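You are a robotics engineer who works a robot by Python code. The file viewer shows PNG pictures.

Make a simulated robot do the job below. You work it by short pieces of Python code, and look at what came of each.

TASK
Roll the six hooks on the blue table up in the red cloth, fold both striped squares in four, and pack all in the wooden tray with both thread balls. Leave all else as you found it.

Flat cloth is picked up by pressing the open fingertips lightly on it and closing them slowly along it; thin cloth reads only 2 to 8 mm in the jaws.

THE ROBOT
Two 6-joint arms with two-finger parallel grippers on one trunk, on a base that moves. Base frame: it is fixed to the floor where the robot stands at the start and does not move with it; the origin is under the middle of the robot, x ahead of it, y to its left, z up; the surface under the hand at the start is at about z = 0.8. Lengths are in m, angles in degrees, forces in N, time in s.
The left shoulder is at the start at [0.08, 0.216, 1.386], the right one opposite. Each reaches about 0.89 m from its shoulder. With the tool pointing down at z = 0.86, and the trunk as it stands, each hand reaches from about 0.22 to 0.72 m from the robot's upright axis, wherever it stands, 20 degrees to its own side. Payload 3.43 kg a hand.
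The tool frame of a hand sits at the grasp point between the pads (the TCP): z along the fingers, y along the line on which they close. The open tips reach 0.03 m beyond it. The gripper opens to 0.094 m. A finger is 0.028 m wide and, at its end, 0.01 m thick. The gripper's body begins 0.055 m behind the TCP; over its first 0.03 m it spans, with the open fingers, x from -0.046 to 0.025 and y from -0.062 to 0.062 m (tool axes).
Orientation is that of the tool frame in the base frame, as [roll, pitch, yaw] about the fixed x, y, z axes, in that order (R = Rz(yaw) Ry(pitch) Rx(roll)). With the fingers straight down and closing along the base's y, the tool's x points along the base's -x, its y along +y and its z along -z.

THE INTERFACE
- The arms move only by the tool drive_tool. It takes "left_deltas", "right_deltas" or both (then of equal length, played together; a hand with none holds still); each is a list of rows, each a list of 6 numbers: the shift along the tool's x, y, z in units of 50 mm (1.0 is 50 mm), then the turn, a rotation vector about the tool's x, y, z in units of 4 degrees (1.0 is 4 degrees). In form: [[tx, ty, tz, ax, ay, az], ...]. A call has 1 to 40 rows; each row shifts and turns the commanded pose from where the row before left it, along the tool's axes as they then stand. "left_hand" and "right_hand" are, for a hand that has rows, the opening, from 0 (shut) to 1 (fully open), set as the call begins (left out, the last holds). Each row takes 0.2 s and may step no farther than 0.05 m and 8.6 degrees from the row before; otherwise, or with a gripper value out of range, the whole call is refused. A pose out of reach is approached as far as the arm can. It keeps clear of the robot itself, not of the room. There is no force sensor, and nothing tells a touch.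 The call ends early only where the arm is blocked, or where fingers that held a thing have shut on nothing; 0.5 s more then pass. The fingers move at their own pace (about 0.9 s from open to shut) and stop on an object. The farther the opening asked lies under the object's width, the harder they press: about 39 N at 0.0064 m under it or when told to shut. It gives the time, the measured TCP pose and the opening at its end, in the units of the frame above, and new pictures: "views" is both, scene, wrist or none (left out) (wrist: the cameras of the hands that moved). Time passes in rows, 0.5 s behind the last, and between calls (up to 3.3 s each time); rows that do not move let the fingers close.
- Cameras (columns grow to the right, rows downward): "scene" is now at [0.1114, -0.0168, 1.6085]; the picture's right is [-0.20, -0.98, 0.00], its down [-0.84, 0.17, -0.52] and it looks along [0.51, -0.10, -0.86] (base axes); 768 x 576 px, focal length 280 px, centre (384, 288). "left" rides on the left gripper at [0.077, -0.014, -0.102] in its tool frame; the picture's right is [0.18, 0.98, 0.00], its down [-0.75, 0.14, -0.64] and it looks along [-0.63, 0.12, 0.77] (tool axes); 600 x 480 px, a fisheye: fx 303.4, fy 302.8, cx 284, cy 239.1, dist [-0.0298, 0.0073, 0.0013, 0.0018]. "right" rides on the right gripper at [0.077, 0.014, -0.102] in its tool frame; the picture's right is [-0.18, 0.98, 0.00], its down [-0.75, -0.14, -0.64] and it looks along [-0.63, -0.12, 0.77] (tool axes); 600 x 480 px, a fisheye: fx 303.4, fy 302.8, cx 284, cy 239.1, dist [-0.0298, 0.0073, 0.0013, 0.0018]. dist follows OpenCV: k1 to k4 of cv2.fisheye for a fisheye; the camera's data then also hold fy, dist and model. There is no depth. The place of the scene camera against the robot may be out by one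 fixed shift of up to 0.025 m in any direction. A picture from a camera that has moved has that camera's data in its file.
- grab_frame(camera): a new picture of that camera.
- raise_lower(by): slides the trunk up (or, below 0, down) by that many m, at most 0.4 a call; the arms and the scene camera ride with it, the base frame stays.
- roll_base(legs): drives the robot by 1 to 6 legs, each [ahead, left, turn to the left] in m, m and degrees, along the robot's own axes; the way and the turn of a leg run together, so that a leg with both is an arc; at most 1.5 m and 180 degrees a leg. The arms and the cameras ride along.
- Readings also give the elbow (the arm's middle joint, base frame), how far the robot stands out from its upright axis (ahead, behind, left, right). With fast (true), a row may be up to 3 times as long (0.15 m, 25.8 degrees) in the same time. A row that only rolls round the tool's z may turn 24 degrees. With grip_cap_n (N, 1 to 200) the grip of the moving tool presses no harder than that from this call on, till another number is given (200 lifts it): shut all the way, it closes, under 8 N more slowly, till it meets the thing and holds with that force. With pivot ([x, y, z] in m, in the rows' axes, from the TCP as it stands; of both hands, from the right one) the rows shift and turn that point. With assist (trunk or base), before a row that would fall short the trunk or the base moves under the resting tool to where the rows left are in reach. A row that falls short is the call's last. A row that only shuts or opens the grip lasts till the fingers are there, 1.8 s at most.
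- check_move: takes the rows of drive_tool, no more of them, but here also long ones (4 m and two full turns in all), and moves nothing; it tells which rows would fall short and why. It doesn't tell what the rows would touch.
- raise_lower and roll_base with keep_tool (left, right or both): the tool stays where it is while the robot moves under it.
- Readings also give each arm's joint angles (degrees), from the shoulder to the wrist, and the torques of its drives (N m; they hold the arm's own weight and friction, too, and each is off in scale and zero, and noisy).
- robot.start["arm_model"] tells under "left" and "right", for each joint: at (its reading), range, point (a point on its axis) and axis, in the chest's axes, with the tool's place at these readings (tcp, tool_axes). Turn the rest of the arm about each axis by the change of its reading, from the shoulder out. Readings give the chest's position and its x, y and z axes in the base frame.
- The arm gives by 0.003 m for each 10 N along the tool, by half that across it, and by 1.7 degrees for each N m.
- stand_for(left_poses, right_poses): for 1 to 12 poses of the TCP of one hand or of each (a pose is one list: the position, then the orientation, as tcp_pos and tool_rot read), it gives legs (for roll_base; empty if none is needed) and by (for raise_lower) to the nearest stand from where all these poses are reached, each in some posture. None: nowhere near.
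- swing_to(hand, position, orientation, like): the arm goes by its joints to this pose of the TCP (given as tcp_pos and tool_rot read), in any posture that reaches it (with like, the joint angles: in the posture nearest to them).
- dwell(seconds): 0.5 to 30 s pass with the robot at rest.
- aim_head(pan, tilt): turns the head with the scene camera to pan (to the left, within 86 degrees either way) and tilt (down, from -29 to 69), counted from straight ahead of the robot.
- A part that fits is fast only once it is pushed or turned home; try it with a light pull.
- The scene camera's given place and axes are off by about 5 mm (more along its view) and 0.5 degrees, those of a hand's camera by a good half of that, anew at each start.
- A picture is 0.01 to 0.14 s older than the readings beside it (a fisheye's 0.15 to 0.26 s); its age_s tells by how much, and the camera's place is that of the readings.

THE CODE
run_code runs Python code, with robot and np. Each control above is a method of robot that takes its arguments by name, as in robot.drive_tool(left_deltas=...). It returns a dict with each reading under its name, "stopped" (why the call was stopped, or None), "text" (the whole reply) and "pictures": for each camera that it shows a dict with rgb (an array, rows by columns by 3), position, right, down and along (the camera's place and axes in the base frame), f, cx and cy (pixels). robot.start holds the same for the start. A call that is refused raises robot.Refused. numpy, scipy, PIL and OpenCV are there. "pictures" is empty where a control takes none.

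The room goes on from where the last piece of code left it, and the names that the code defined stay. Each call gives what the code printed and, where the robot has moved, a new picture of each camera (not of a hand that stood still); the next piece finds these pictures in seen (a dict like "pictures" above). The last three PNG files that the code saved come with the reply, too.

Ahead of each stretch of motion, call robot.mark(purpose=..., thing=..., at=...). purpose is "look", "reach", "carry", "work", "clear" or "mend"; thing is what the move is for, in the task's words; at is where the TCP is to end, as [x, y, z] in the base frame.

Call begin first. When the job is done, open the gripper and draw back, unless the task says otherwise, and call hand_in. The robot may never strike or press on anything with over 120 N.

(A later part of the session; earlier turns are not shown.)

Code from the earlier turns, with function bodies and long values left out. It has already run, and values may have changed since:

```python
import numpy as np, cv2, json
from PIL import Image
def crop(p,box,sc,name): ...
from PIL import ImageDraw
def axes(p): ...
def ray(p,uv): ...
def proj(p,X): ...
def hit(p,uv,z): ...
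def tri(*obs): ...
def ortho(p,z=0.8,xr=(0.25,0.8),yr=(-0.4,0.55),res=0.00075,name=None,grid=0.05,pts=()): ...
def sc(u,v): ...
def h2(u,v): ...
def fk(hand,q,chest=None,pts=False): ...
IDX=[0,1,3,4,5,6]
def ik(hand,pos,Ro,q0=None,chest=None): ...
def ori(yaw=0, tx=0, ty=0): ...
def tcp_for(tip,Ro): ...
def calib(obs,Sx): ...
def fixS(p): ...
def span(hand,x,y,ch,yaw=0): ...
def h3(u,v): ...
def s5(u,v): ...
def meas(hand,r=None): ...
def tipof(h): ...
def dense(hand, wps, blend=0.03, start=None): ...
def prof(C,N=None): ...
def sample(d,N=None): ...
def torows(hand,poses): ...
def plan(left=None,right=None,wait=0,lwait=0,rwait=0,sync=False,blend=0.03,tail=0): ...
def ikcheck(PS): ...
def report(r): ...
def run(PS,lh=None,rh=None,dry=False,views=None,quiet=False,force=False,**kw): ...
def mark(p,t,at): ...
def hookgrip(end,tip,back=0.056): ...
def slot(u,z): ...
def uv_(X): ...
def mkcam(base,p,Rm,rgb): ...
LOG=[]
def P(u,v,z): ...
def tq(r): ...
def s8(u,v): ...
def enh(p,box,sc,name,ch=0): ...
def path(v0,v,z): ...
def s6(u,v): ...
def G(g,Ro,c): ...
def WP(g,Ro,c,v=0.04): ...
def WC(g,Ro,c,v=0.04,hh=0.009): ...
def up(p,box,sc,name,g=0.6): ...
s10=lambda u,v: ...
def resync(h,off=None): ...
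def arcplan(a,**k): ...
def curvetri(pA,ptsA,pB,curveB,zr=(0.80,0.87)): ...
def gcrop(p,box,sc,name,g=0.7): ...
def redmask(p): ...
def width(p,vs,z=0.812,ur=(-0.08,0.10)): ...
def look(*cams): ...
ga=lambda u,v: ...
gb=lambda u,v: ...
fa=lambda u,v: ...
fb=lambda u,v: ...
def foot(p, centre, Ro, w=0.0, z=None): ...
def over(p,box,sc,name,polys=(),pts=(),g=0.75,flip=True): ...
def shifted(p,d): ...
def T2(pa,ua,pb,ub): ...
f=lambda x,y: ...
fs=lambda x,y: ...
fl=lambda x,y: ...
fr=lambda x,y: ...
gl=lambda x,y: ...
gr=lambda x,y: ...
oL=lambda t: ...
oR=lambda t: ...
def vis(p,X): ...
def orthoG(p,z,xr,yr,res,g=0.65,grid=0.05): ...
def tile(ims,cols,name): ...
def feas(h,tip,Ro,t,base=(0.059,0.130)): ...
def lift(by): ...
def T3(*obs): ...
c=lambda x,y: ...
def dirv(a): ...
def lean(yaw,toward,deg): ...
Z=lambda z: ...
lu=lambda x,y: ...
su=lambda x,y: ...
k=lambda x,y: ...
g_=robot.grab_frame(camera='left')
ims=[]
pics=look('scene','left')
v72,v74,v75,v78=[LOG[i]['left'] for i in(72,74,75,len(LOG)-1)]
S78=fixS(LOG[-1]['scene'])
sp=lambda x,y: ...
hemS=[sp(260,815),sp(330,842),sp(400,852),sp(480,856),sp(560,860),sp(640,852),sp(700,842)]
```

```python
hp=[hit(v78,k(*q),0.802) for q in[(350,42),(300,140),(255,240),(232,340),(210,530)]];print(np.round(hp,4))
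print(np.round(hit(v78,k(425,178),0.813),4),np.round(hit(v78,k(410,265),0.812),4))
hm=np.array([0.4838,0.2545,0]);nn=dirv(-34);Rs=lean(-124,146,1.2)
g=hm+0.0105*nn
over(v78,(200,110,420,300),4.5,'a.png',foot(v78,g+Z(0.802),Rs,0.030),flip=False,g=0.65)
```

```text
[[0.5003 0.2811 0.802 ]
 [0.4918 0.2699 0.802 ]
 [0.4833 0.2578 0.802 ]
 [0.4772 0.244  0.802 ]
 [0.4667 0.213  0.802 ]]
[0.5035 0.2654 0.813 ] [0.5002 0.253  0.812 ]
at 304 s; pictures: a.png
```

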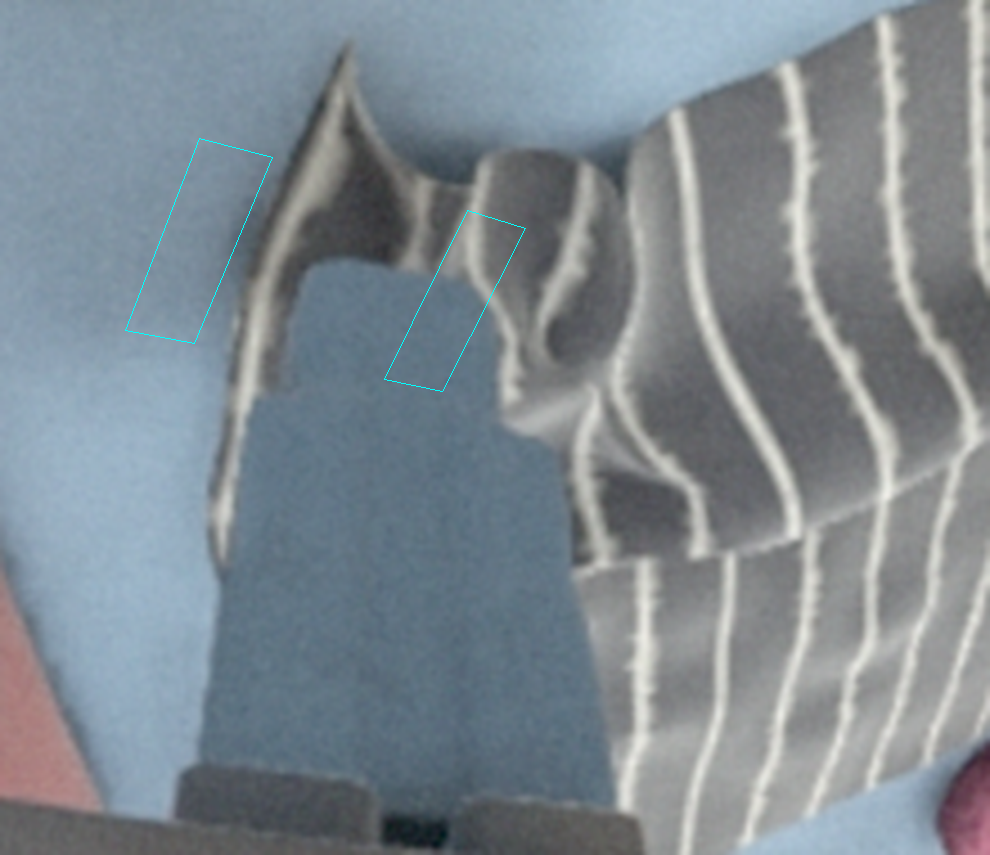

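```python
Rs=lean(-115,155,1.2);g=np.array([0.4915,0.2495,0])
mark('mend','dark striped square',g+Z(0.80))
r=run(plan(left=[(g+Z(0.822),lean(-114,155,5),0.012),(g+Z(0.7990),Rs,0.008)],blend=0.004),lh=0.030)
pics=look('left');over(pics['left'],(200,110,420,300),4.5,'a.png',flip=False,g=0.65)
r=run(plan(left=[],wait=1),lh=0,grip_cap_n=18)
pics=look('left');over(pics['left'],(200,110,420,300),4.5,'l.png',flip=False,g=0.65)
```

```text
7 rows
left tip [0.4916 0.2504 0.8014] err mm [0.1 0.9 2.4] deg 0.1 w 0.03 q [-15.0, 0.5, 0.0, 94.7, 0.2, -94.0, -100.0]
right tip [0.478  0.0644 0.8094] err mm [-0.1  0.4  0.3] deg 0.2 w 0.0017 q [-34.2, -13.9, 0.0, 104.6, -18.0, -66.0, -51.9]
t 305.7 stopped None chest [0.059, 0.1299, 1.4064]
1 rows
left tip [0.4917 0.2505 0.8016] err mm [0.2 0.9 2.6] deg 0.2 w 0.0 q [-15.1, 0.6, 0.0, 94.7, 0.0, -94.0, -99.9]
right tip [0.478  0.0643 0.8094] err mm [-0.1  0.3  0.3] deg 0.2 w 0.0017 q [-34.2, -13.9, 0.0, 104.6, -18.0, -66.0, -52.0]
t 307.7 stopped None chest [0.059, 0.1299, 1.4063]
at 308 s; pictures: scene, left, a.png, l.png
```

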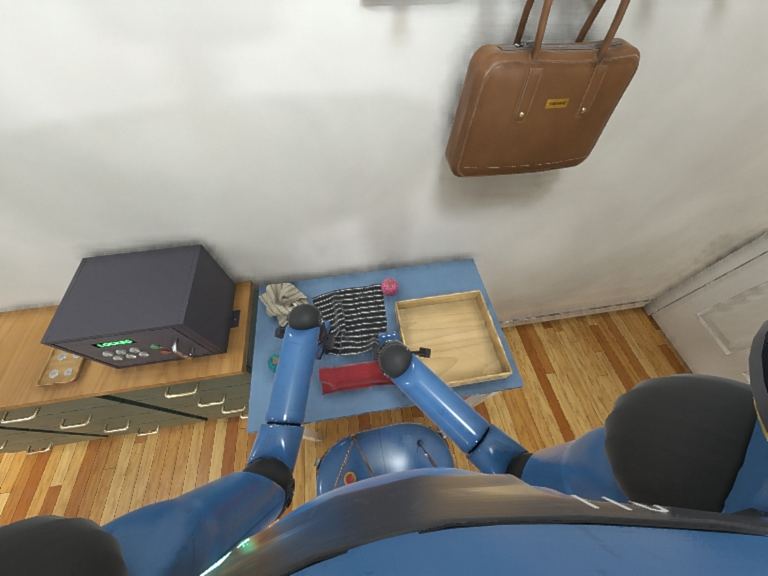

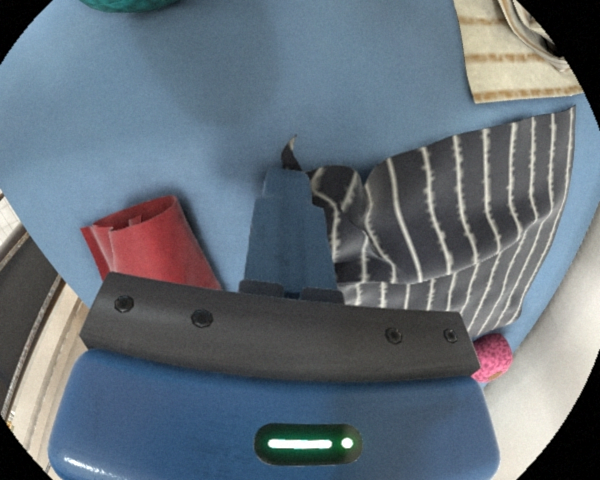

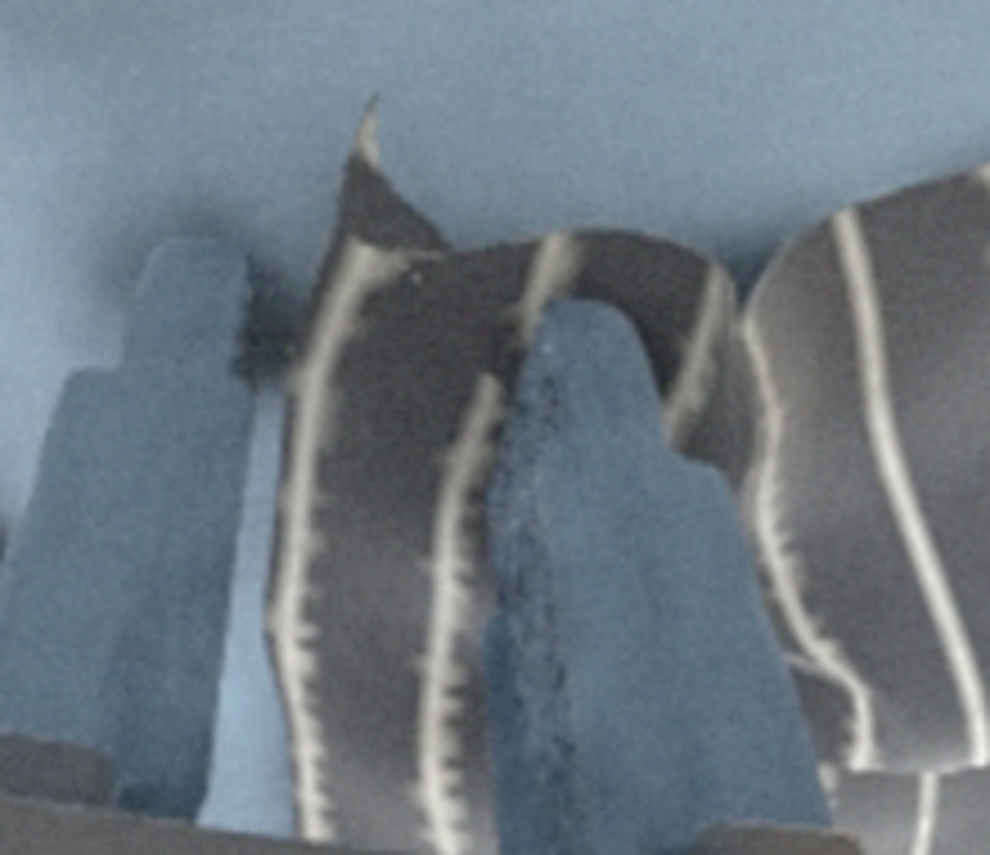

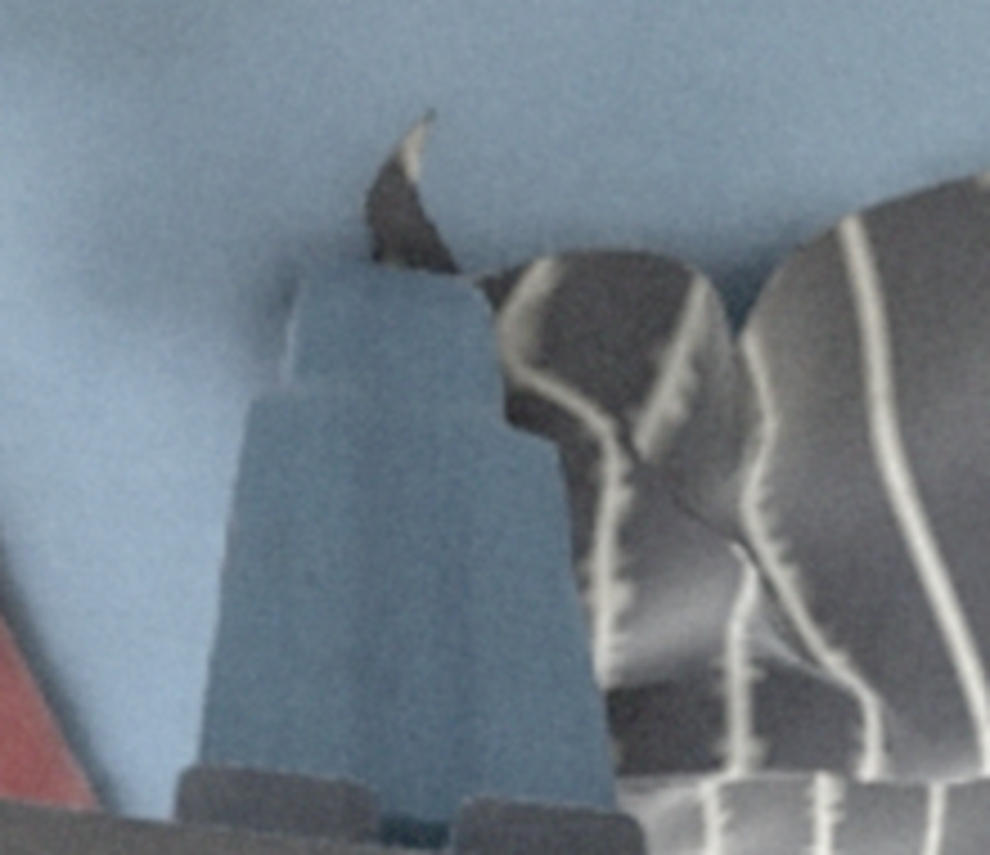

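```python
over(LOG[-2]['left'],(240,120,380,230),7,'l.png',flip=False,g=0.55)
```

```text
at 308 s; pictures: l.png
```

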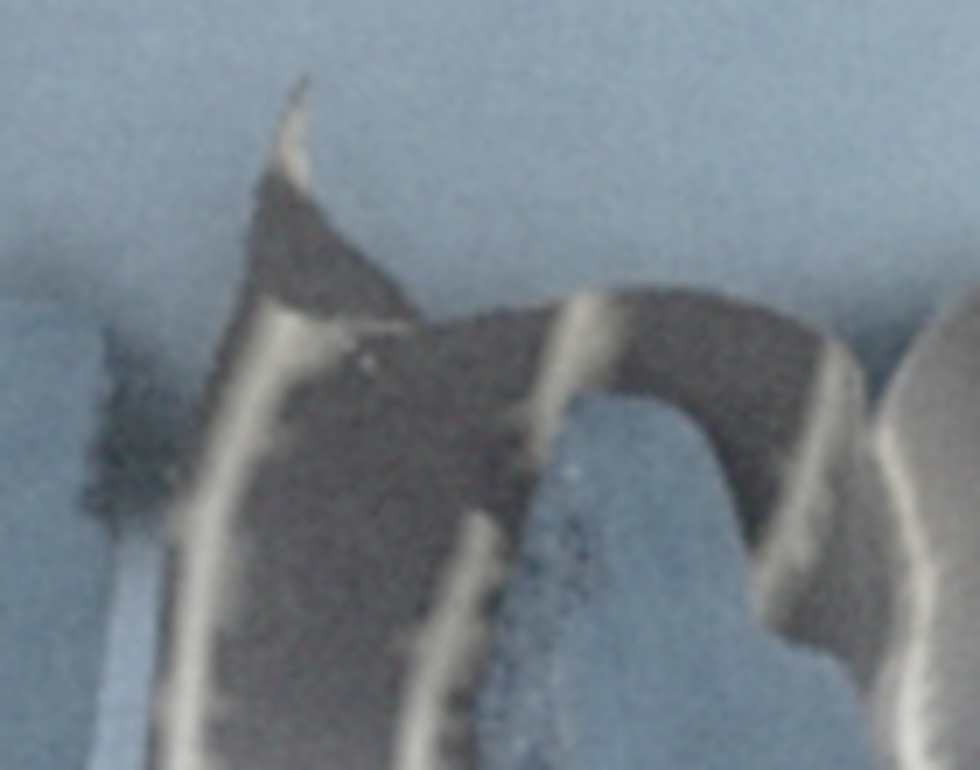

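```python
mark('mend','dark striped square',[0.55,0.235,0.93])
PS=plan(left=[([0.491,0.256,0.835],ori(-112),0.02),([0.50,0.275,0.89],ori(-100,-8,22),0.025),([0.545,0.245,0.935],ori(-90,-10,48),0.025)],
        right=[([0.487,0.07,0.87],ori(90,-30),0.025),([0.525,0.08,0.99],ori(90,-35),0.03),([0.56,0.085,1.105],ori(90,-42),0.03)],sync=True,blend=0.03)
run(PS,dry=True)
r=run(PS,lh=0.036)
pics=look('scene','left','right')
up(pics['right'],(100,20,500,330),2.4,'r.png',0.6)
up(pics['left'],(100,20,500,330),2.4,'l.png',0.6)
crop(pics['scene'],(300,240,410,350),8,'s.png')
```

```text
12 rows every row is in reach
12 rows
left tip [0.5451 0.2459 0.9363] err mm [0.1 0.9 1.3] deg 0.1 w 0.0361 q [11.3, 3.7, 0.0, 100.8, 49.8, -99.1, -90.4]
right tip [0.559  0.0852 1.1042] err mm [-1.   0.1 -0.8] deg 0.2 w 0.0017 q [-33.0, 7.9, 0.0, 133.8, -21.9, -103.4, -69.7]
t 310.7 stopped None chest [0.0592, 0.1299, 1.4063]
at 311 s; pictures: scene, right, left, r.png, l.png, s.png
```

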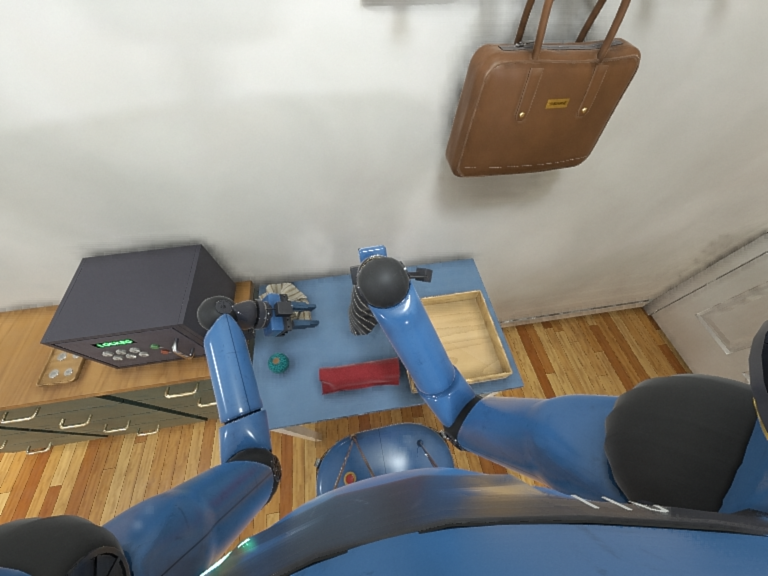

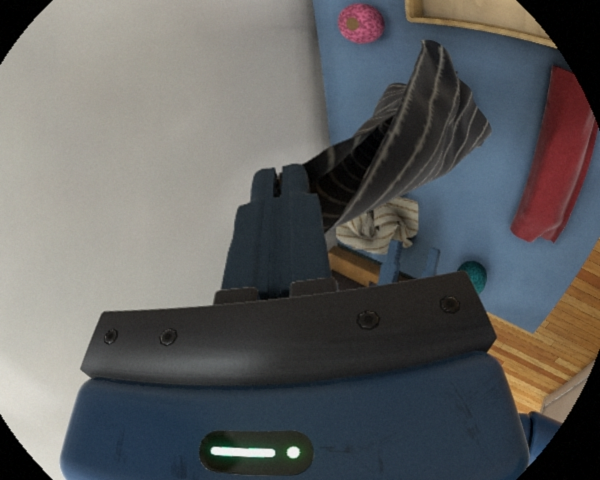

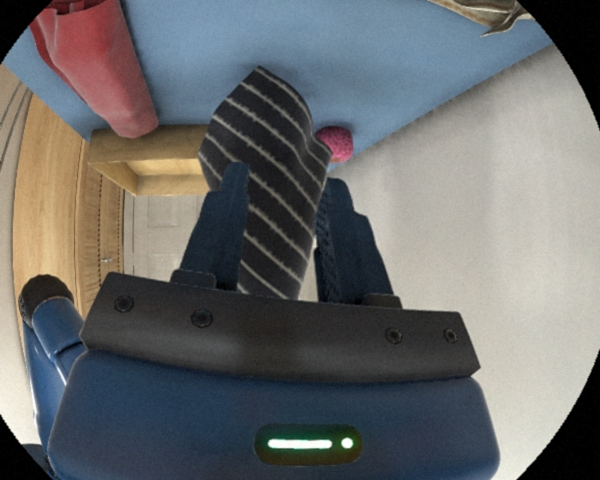

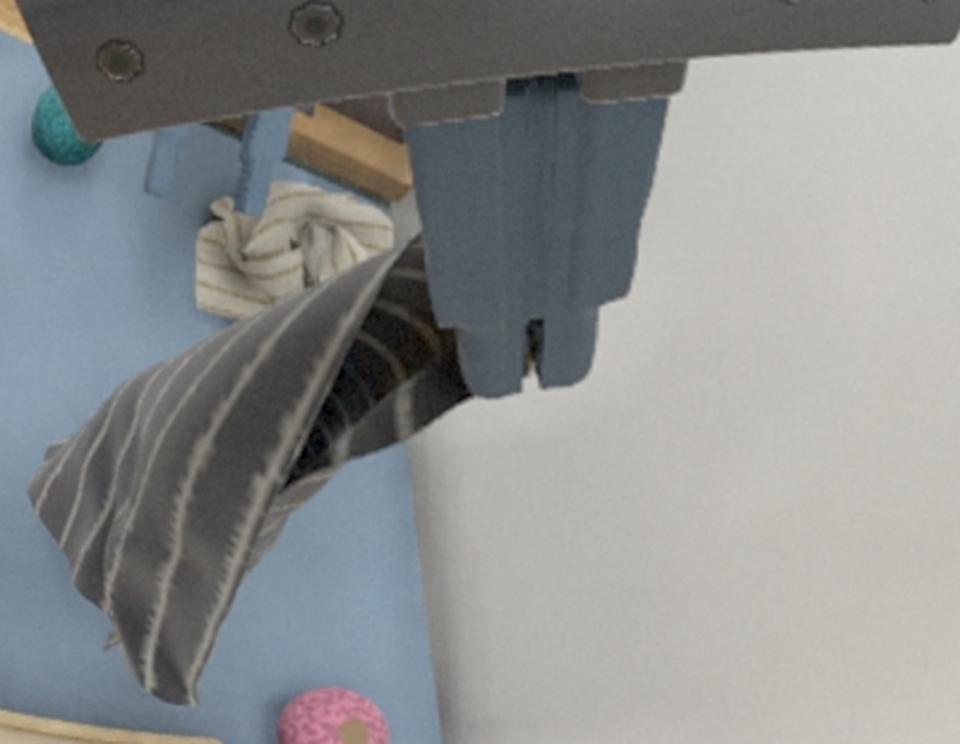

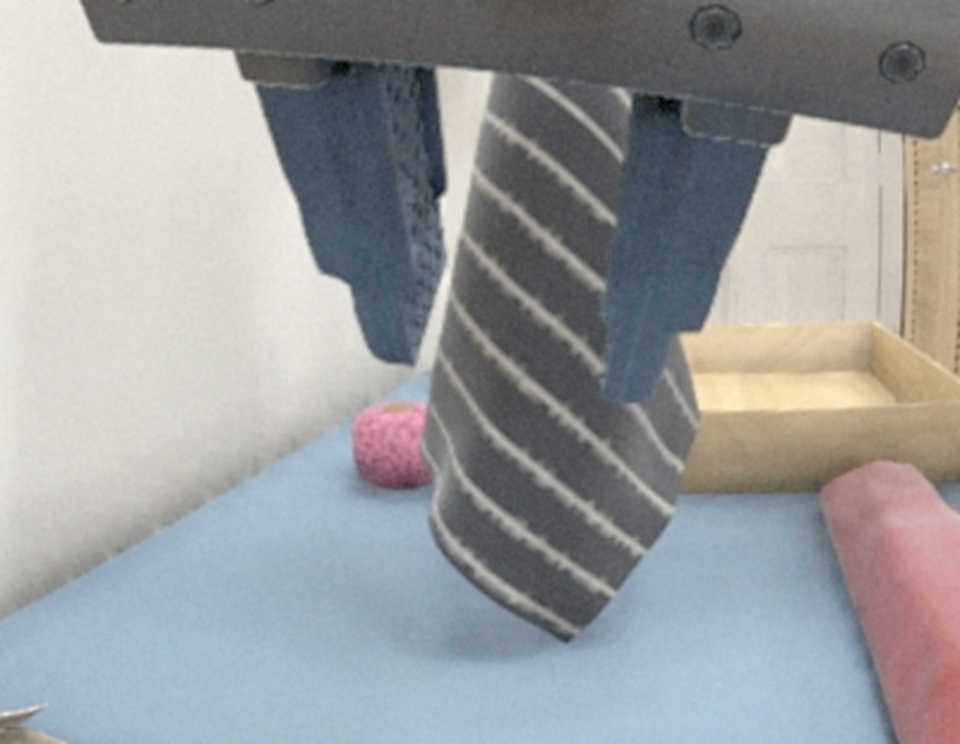

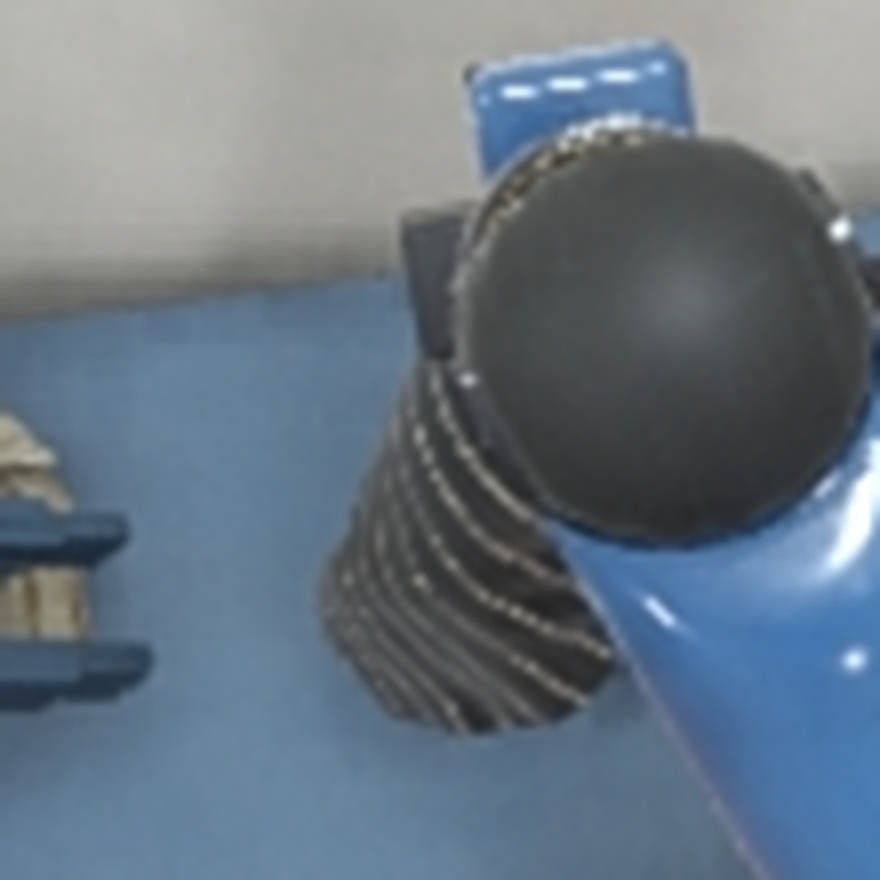

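```python
mark('mend','dark striped square',[0.575,0.11,1.12])
PS=plan(right=[([0.568,0.10,1.115],ori(30,-42),0.03),([0.575,0.11,1.12],ori(-30,-42),0.03)],blend=0.03)
run(PS,dry=True)
r=run(PS)
pics=look('scene','left','right')
up(pics['right'],(100,0,500,310),2.4,'r.png',0.6)
up(pics['left'],(100,20,500,330),2.4,'l.png',0.6)
crop(pics['scene'],(300,240,410,350),8,'s.png')
```

```text
17 rows every row is in reach
17 rows
left tip [0.5452 0.2461 0.9359] err mm [0.2 1.1 0.9] deg 0.1 w 0.0361 q [11.3, 3.7, 0.0, 100.8, 49.7, -99.1, -90.5]
right tip [0.5745 0.11   1.1192] err mm [-0.5  0.  -0.8] deg 0.1 w 0.0017 q [-35.1, 13.2, 0.0, 129.9, -23.5, -105.3, 51.0]
t 315.3 stopped None chest [0.0595, 0.1302, 1.4063]
at 316 s; pictures: scene, right, r.png, l.png, s.png
```

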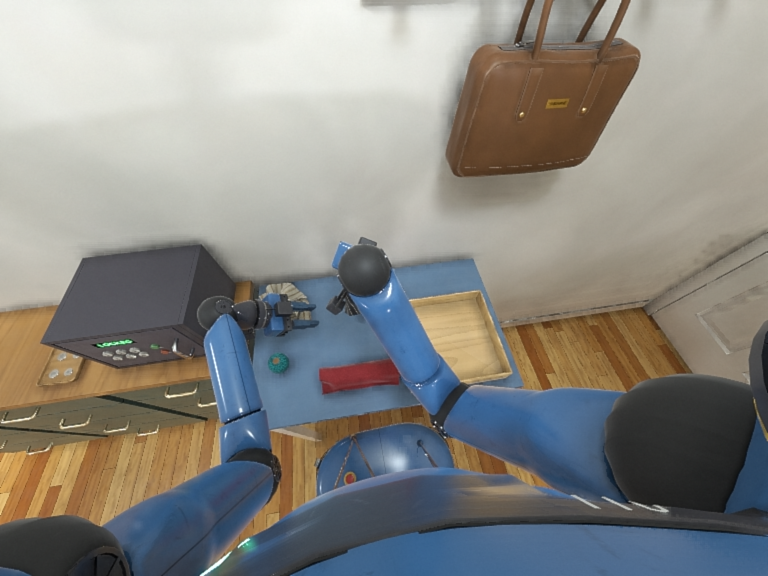

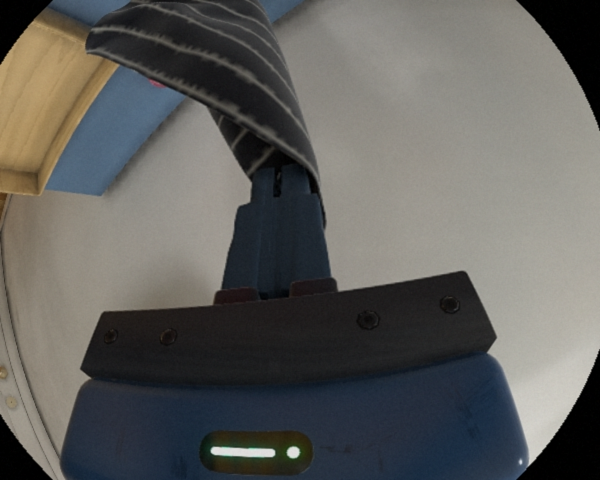

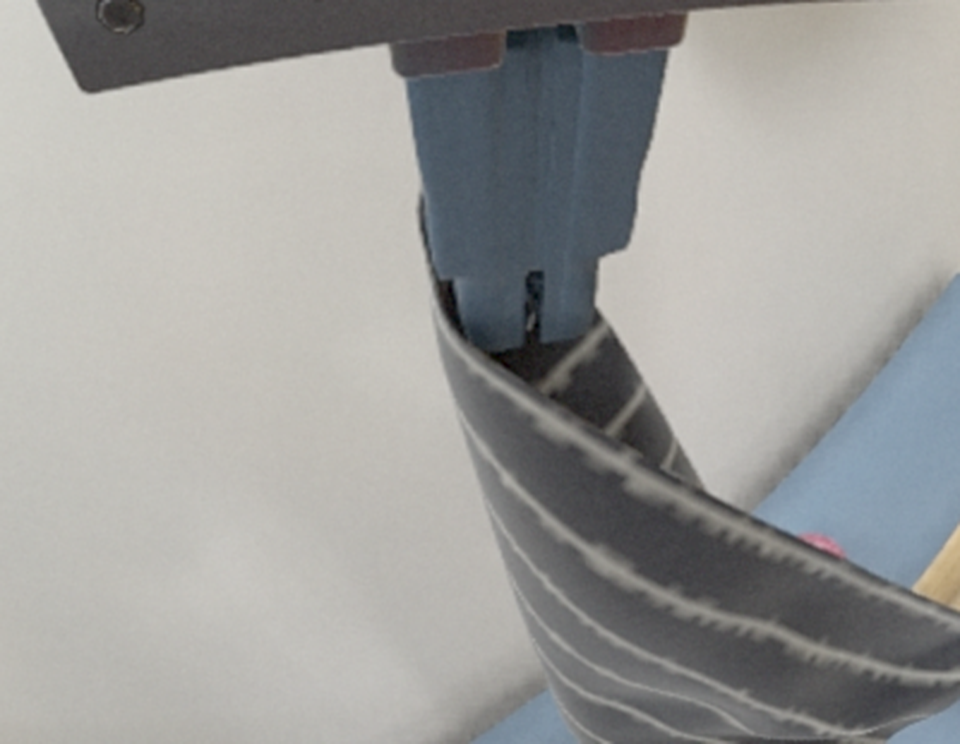

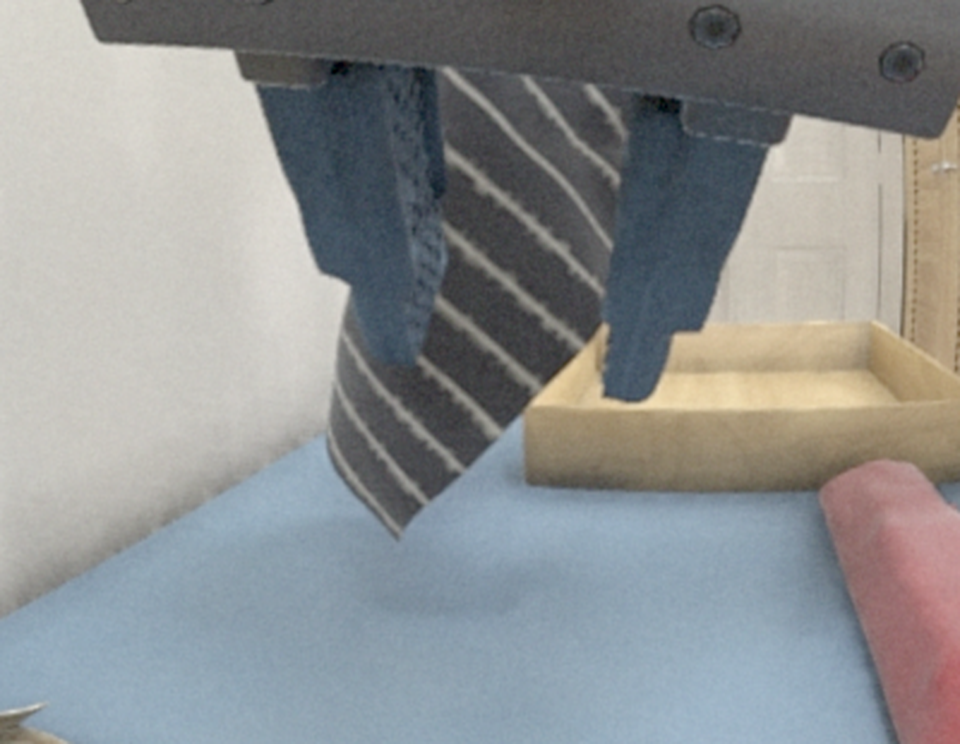

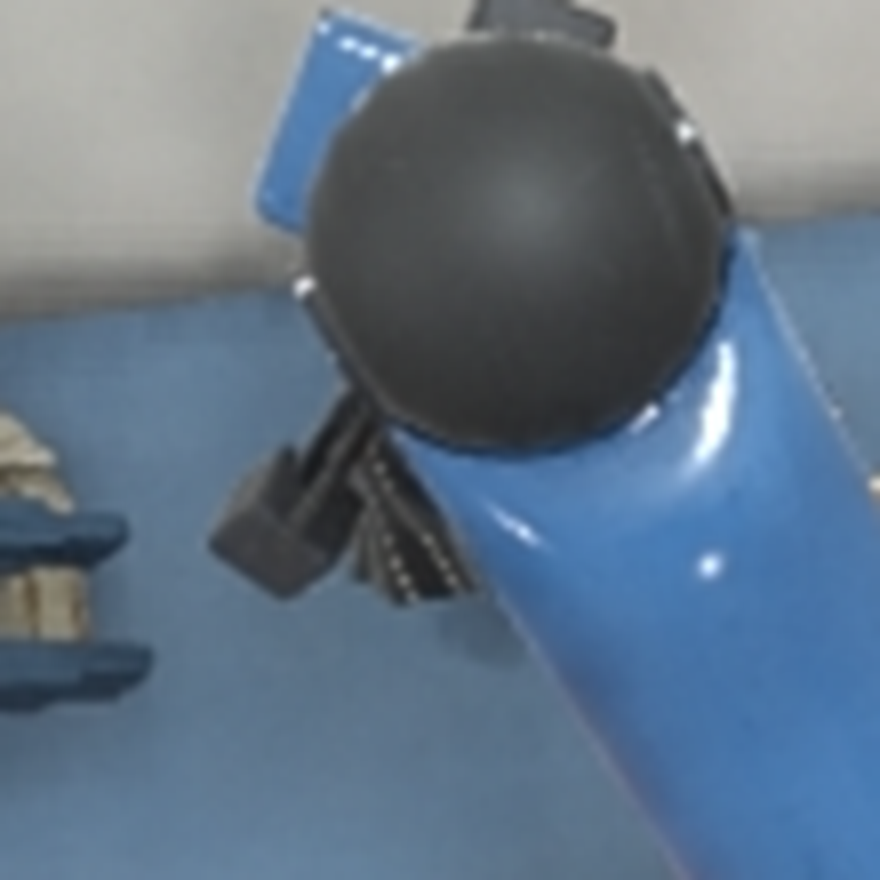

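```python
for p,Ro in(((0.58,0.13,1.09),ori(-5,-10,-42)),((0.58,0.13,1.09),ori(-5,-15,-42)),((0.58,0.13,1.09),ori(-5,-20,-42)),((0.58,0.15,1.09),ori(-5,-15,-48))):
    q,e=feas('right',p,Ro,0.02);print(p,round(e,1),np.round(q[IDX]),np.round(fk('right',q,pts=True)[2][[3,5]],3).tolist())
for p,Ro in(((0.50,0.19,0.94),ori(10,-50)),((0.54,0.17,0.91),ori(10,-50))):
    q,e=feas('left',p,Ro,0.02);print(p,round(e,1),np.round(q[IDX]),np.round(fk('left',q,pts=True)[2][[3,5]],3).tolist())
```

```text
(0.58, 0.13, 1.09) 0.0 [  -8.   18.  114.   42. -108.   36.] [[0.287, -0.064, 1.074], [0.543, -0.026, 1.262]]
(0.58, 0.13, 1.09) 0.0 [  -9.   16.  117.   39. -104.   34.] [[0.271, -0.065, 1.068], [0.525, -0.025, 1.258]]
(0.58, 0.13, 1.09) 0.0 [ -10.   13.  120.   37. -100.   32.] [[0.254, -0.066, 1.061], [0.507, -0.024, 1.252]]
(0.58, 0.15, 1.09) 0.0 [ -9.  14. 116.  44. -98.  34.] [[0.263, -0.065, 1.065], [0.527, -0.022, 1.24]]
(0.5, 0.19, 0.94) 0.0 [-41. -18. 122. -33. -66.  54.] [[0.08, 0.397, 1.051], [0.32, 0.19, 1.091]]
(0.54, 0.17, 0.91) 0.0 [-38. -12. 111. -33. -61.  54.] [[0.11, 0.369, 1.044], [0.36, 0.17, 1.061]]
at 316 s; pictures: none, as the robot has not moved
```

```python
mark('mend','dark striped square',[0.47,0.20,0.94])
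PS=plan(right=[([0.58,0.14,1.092],ori(-5,-14,-44),0.02)],left=[([0.50,0.245,0.94],ori(-45,-32,30),0.03),([0.468,0.20,0.94],ori(0,-50,8),0.03)],sync=True,blend=0.03)
run(PS,dry=True)
r=run(PS)
pics=look('scene','left','right')
up(pics['right'],(100,0,500,310),2.4,'r.png',0.6)
up(pics['left'],(100,20,500,330),2.4,'l.png',0.6)
crop(pics['scene'],(300,240,410,350),8,'s.png')
```

```text
12 rows every row is in reach
12 rows
left tip [0.4685 0.2004 0.9409] err mm [0.6 0.4 1. ] deg 0.2 w 0.0361 q [-37.7, -26.6, 0.0, 127.7, -25.9, -57.1, 42.9]
right tip [0.58   0.1402 1.0917] err mm [-0.   0.  -0.5] deg 0.4 w 0.0017 q [-9.2, 15.8, 0.0, 116.4, 41.7, -102.7, 34.7]
t 318.5 stopped None chest [0.0597, 0.1298, 1.4063]
at 319 s; pictures: scene, right, left, r.png, l.png, s.png
```

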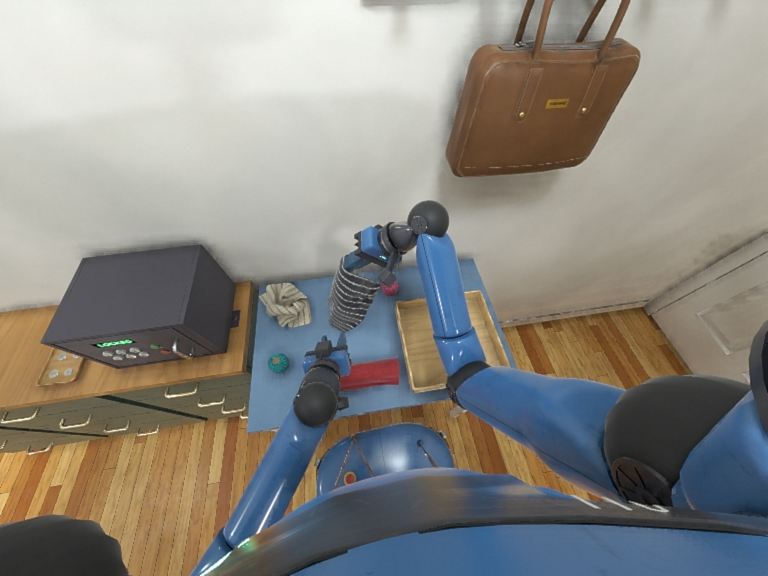

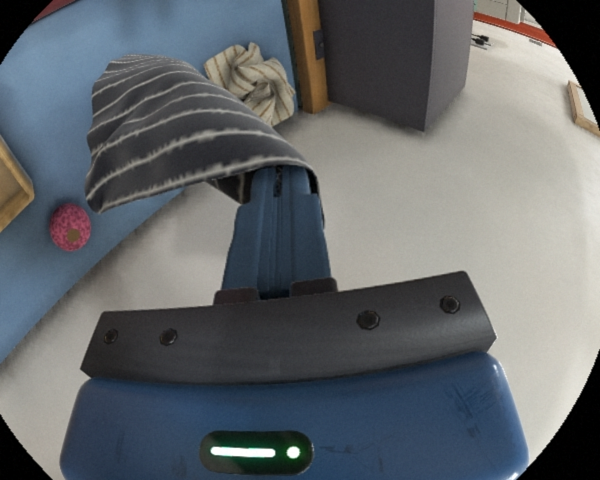

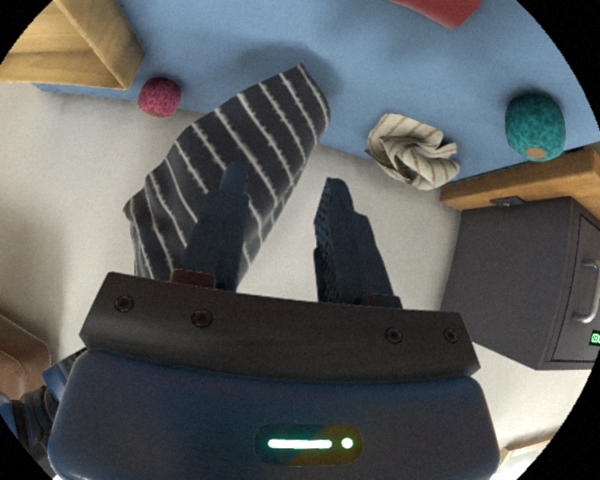

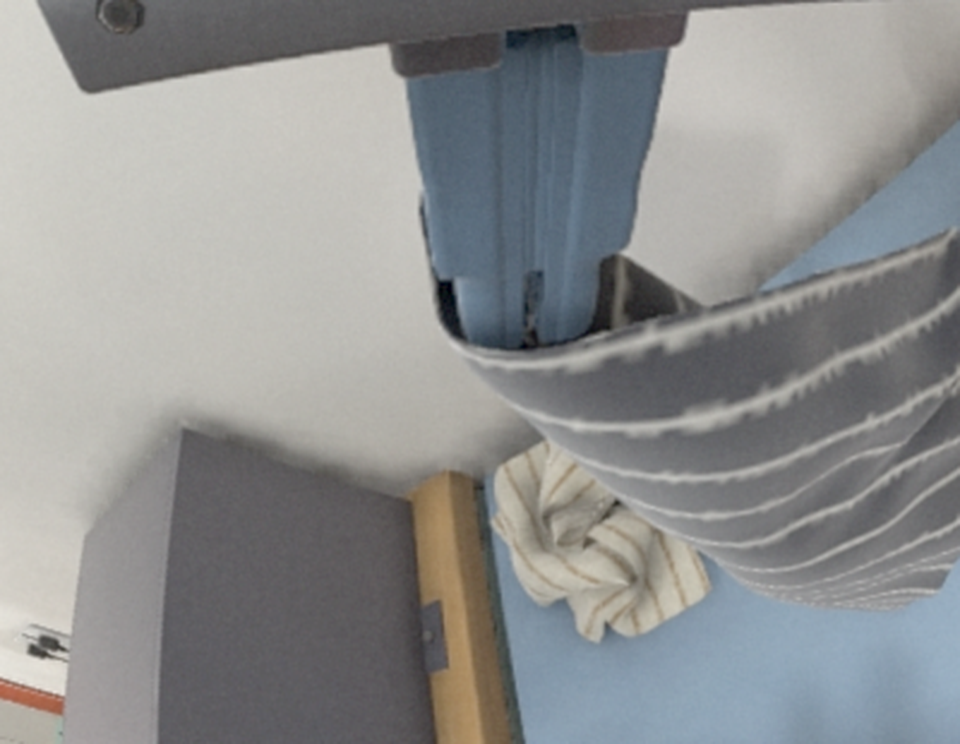

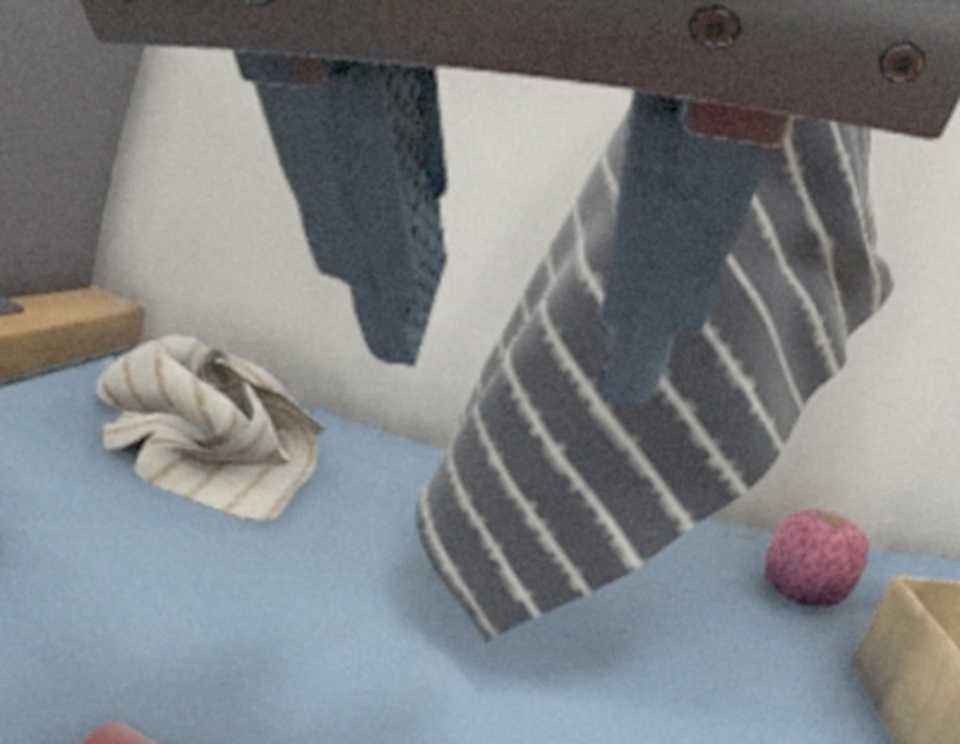

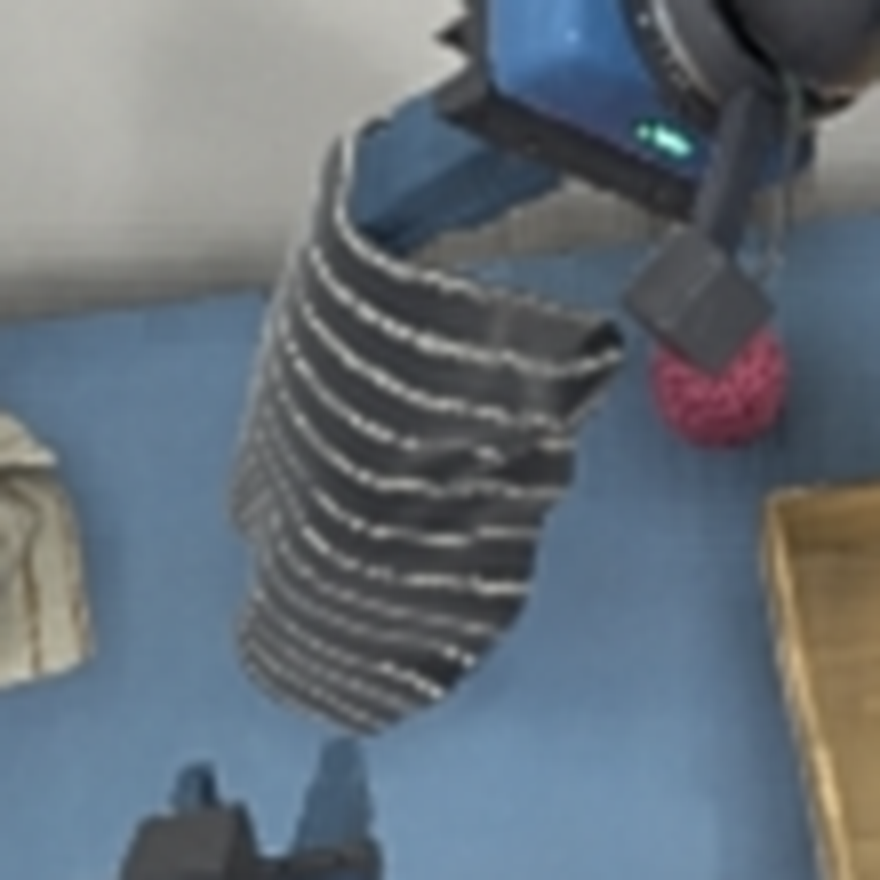

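```python
import inspect
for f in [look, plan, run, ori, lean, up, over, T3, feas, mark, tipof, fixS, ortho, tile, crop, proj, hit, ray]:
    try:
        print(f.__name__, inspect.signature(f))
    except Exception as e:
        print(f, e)
r=look('scene','left','right')
print(type(LOG), len(LOG), type(LOG[-1]))
print(LOG[-1].keys() if hasattr(LOG[-1],'keys') else None)
```

```text
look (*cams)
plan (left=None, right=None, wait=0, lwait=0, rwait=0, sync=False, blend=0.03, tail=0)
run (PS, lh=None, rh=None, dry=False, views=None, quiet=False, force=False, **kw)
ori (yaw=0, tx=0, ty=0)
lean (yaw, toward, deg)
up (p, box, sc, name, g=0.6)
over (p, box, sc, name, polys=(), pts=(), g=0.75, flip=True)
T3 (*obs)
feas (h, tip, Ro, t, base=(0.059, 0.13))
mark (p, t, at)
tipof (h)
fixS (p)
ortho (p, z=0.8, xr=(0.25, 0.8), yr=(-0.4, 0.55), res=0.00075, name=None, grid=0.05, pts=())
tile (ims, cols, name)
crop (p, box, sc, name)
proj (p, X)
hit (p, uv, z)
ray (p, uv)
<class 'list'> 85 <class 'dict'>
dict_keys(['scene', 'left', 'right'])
at 320 s; pictures: none, as the robot has not moved
```

```python
from PIL import Image
S=LOG[-1]
crop(S['scene'],(230,150,500,420),4,'s.png')
up(S['left'],(0,0,600,480),2,'l.png')
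up(S['right'],(0,0,600,480),2,'r.png')
print(tipof('left'),tipof('right'))
```

```text
[0.468 0.2   0.94 ] [0.58  0.14  1.092]
at 320 s; pictures: s.png, l.png, r.png
```

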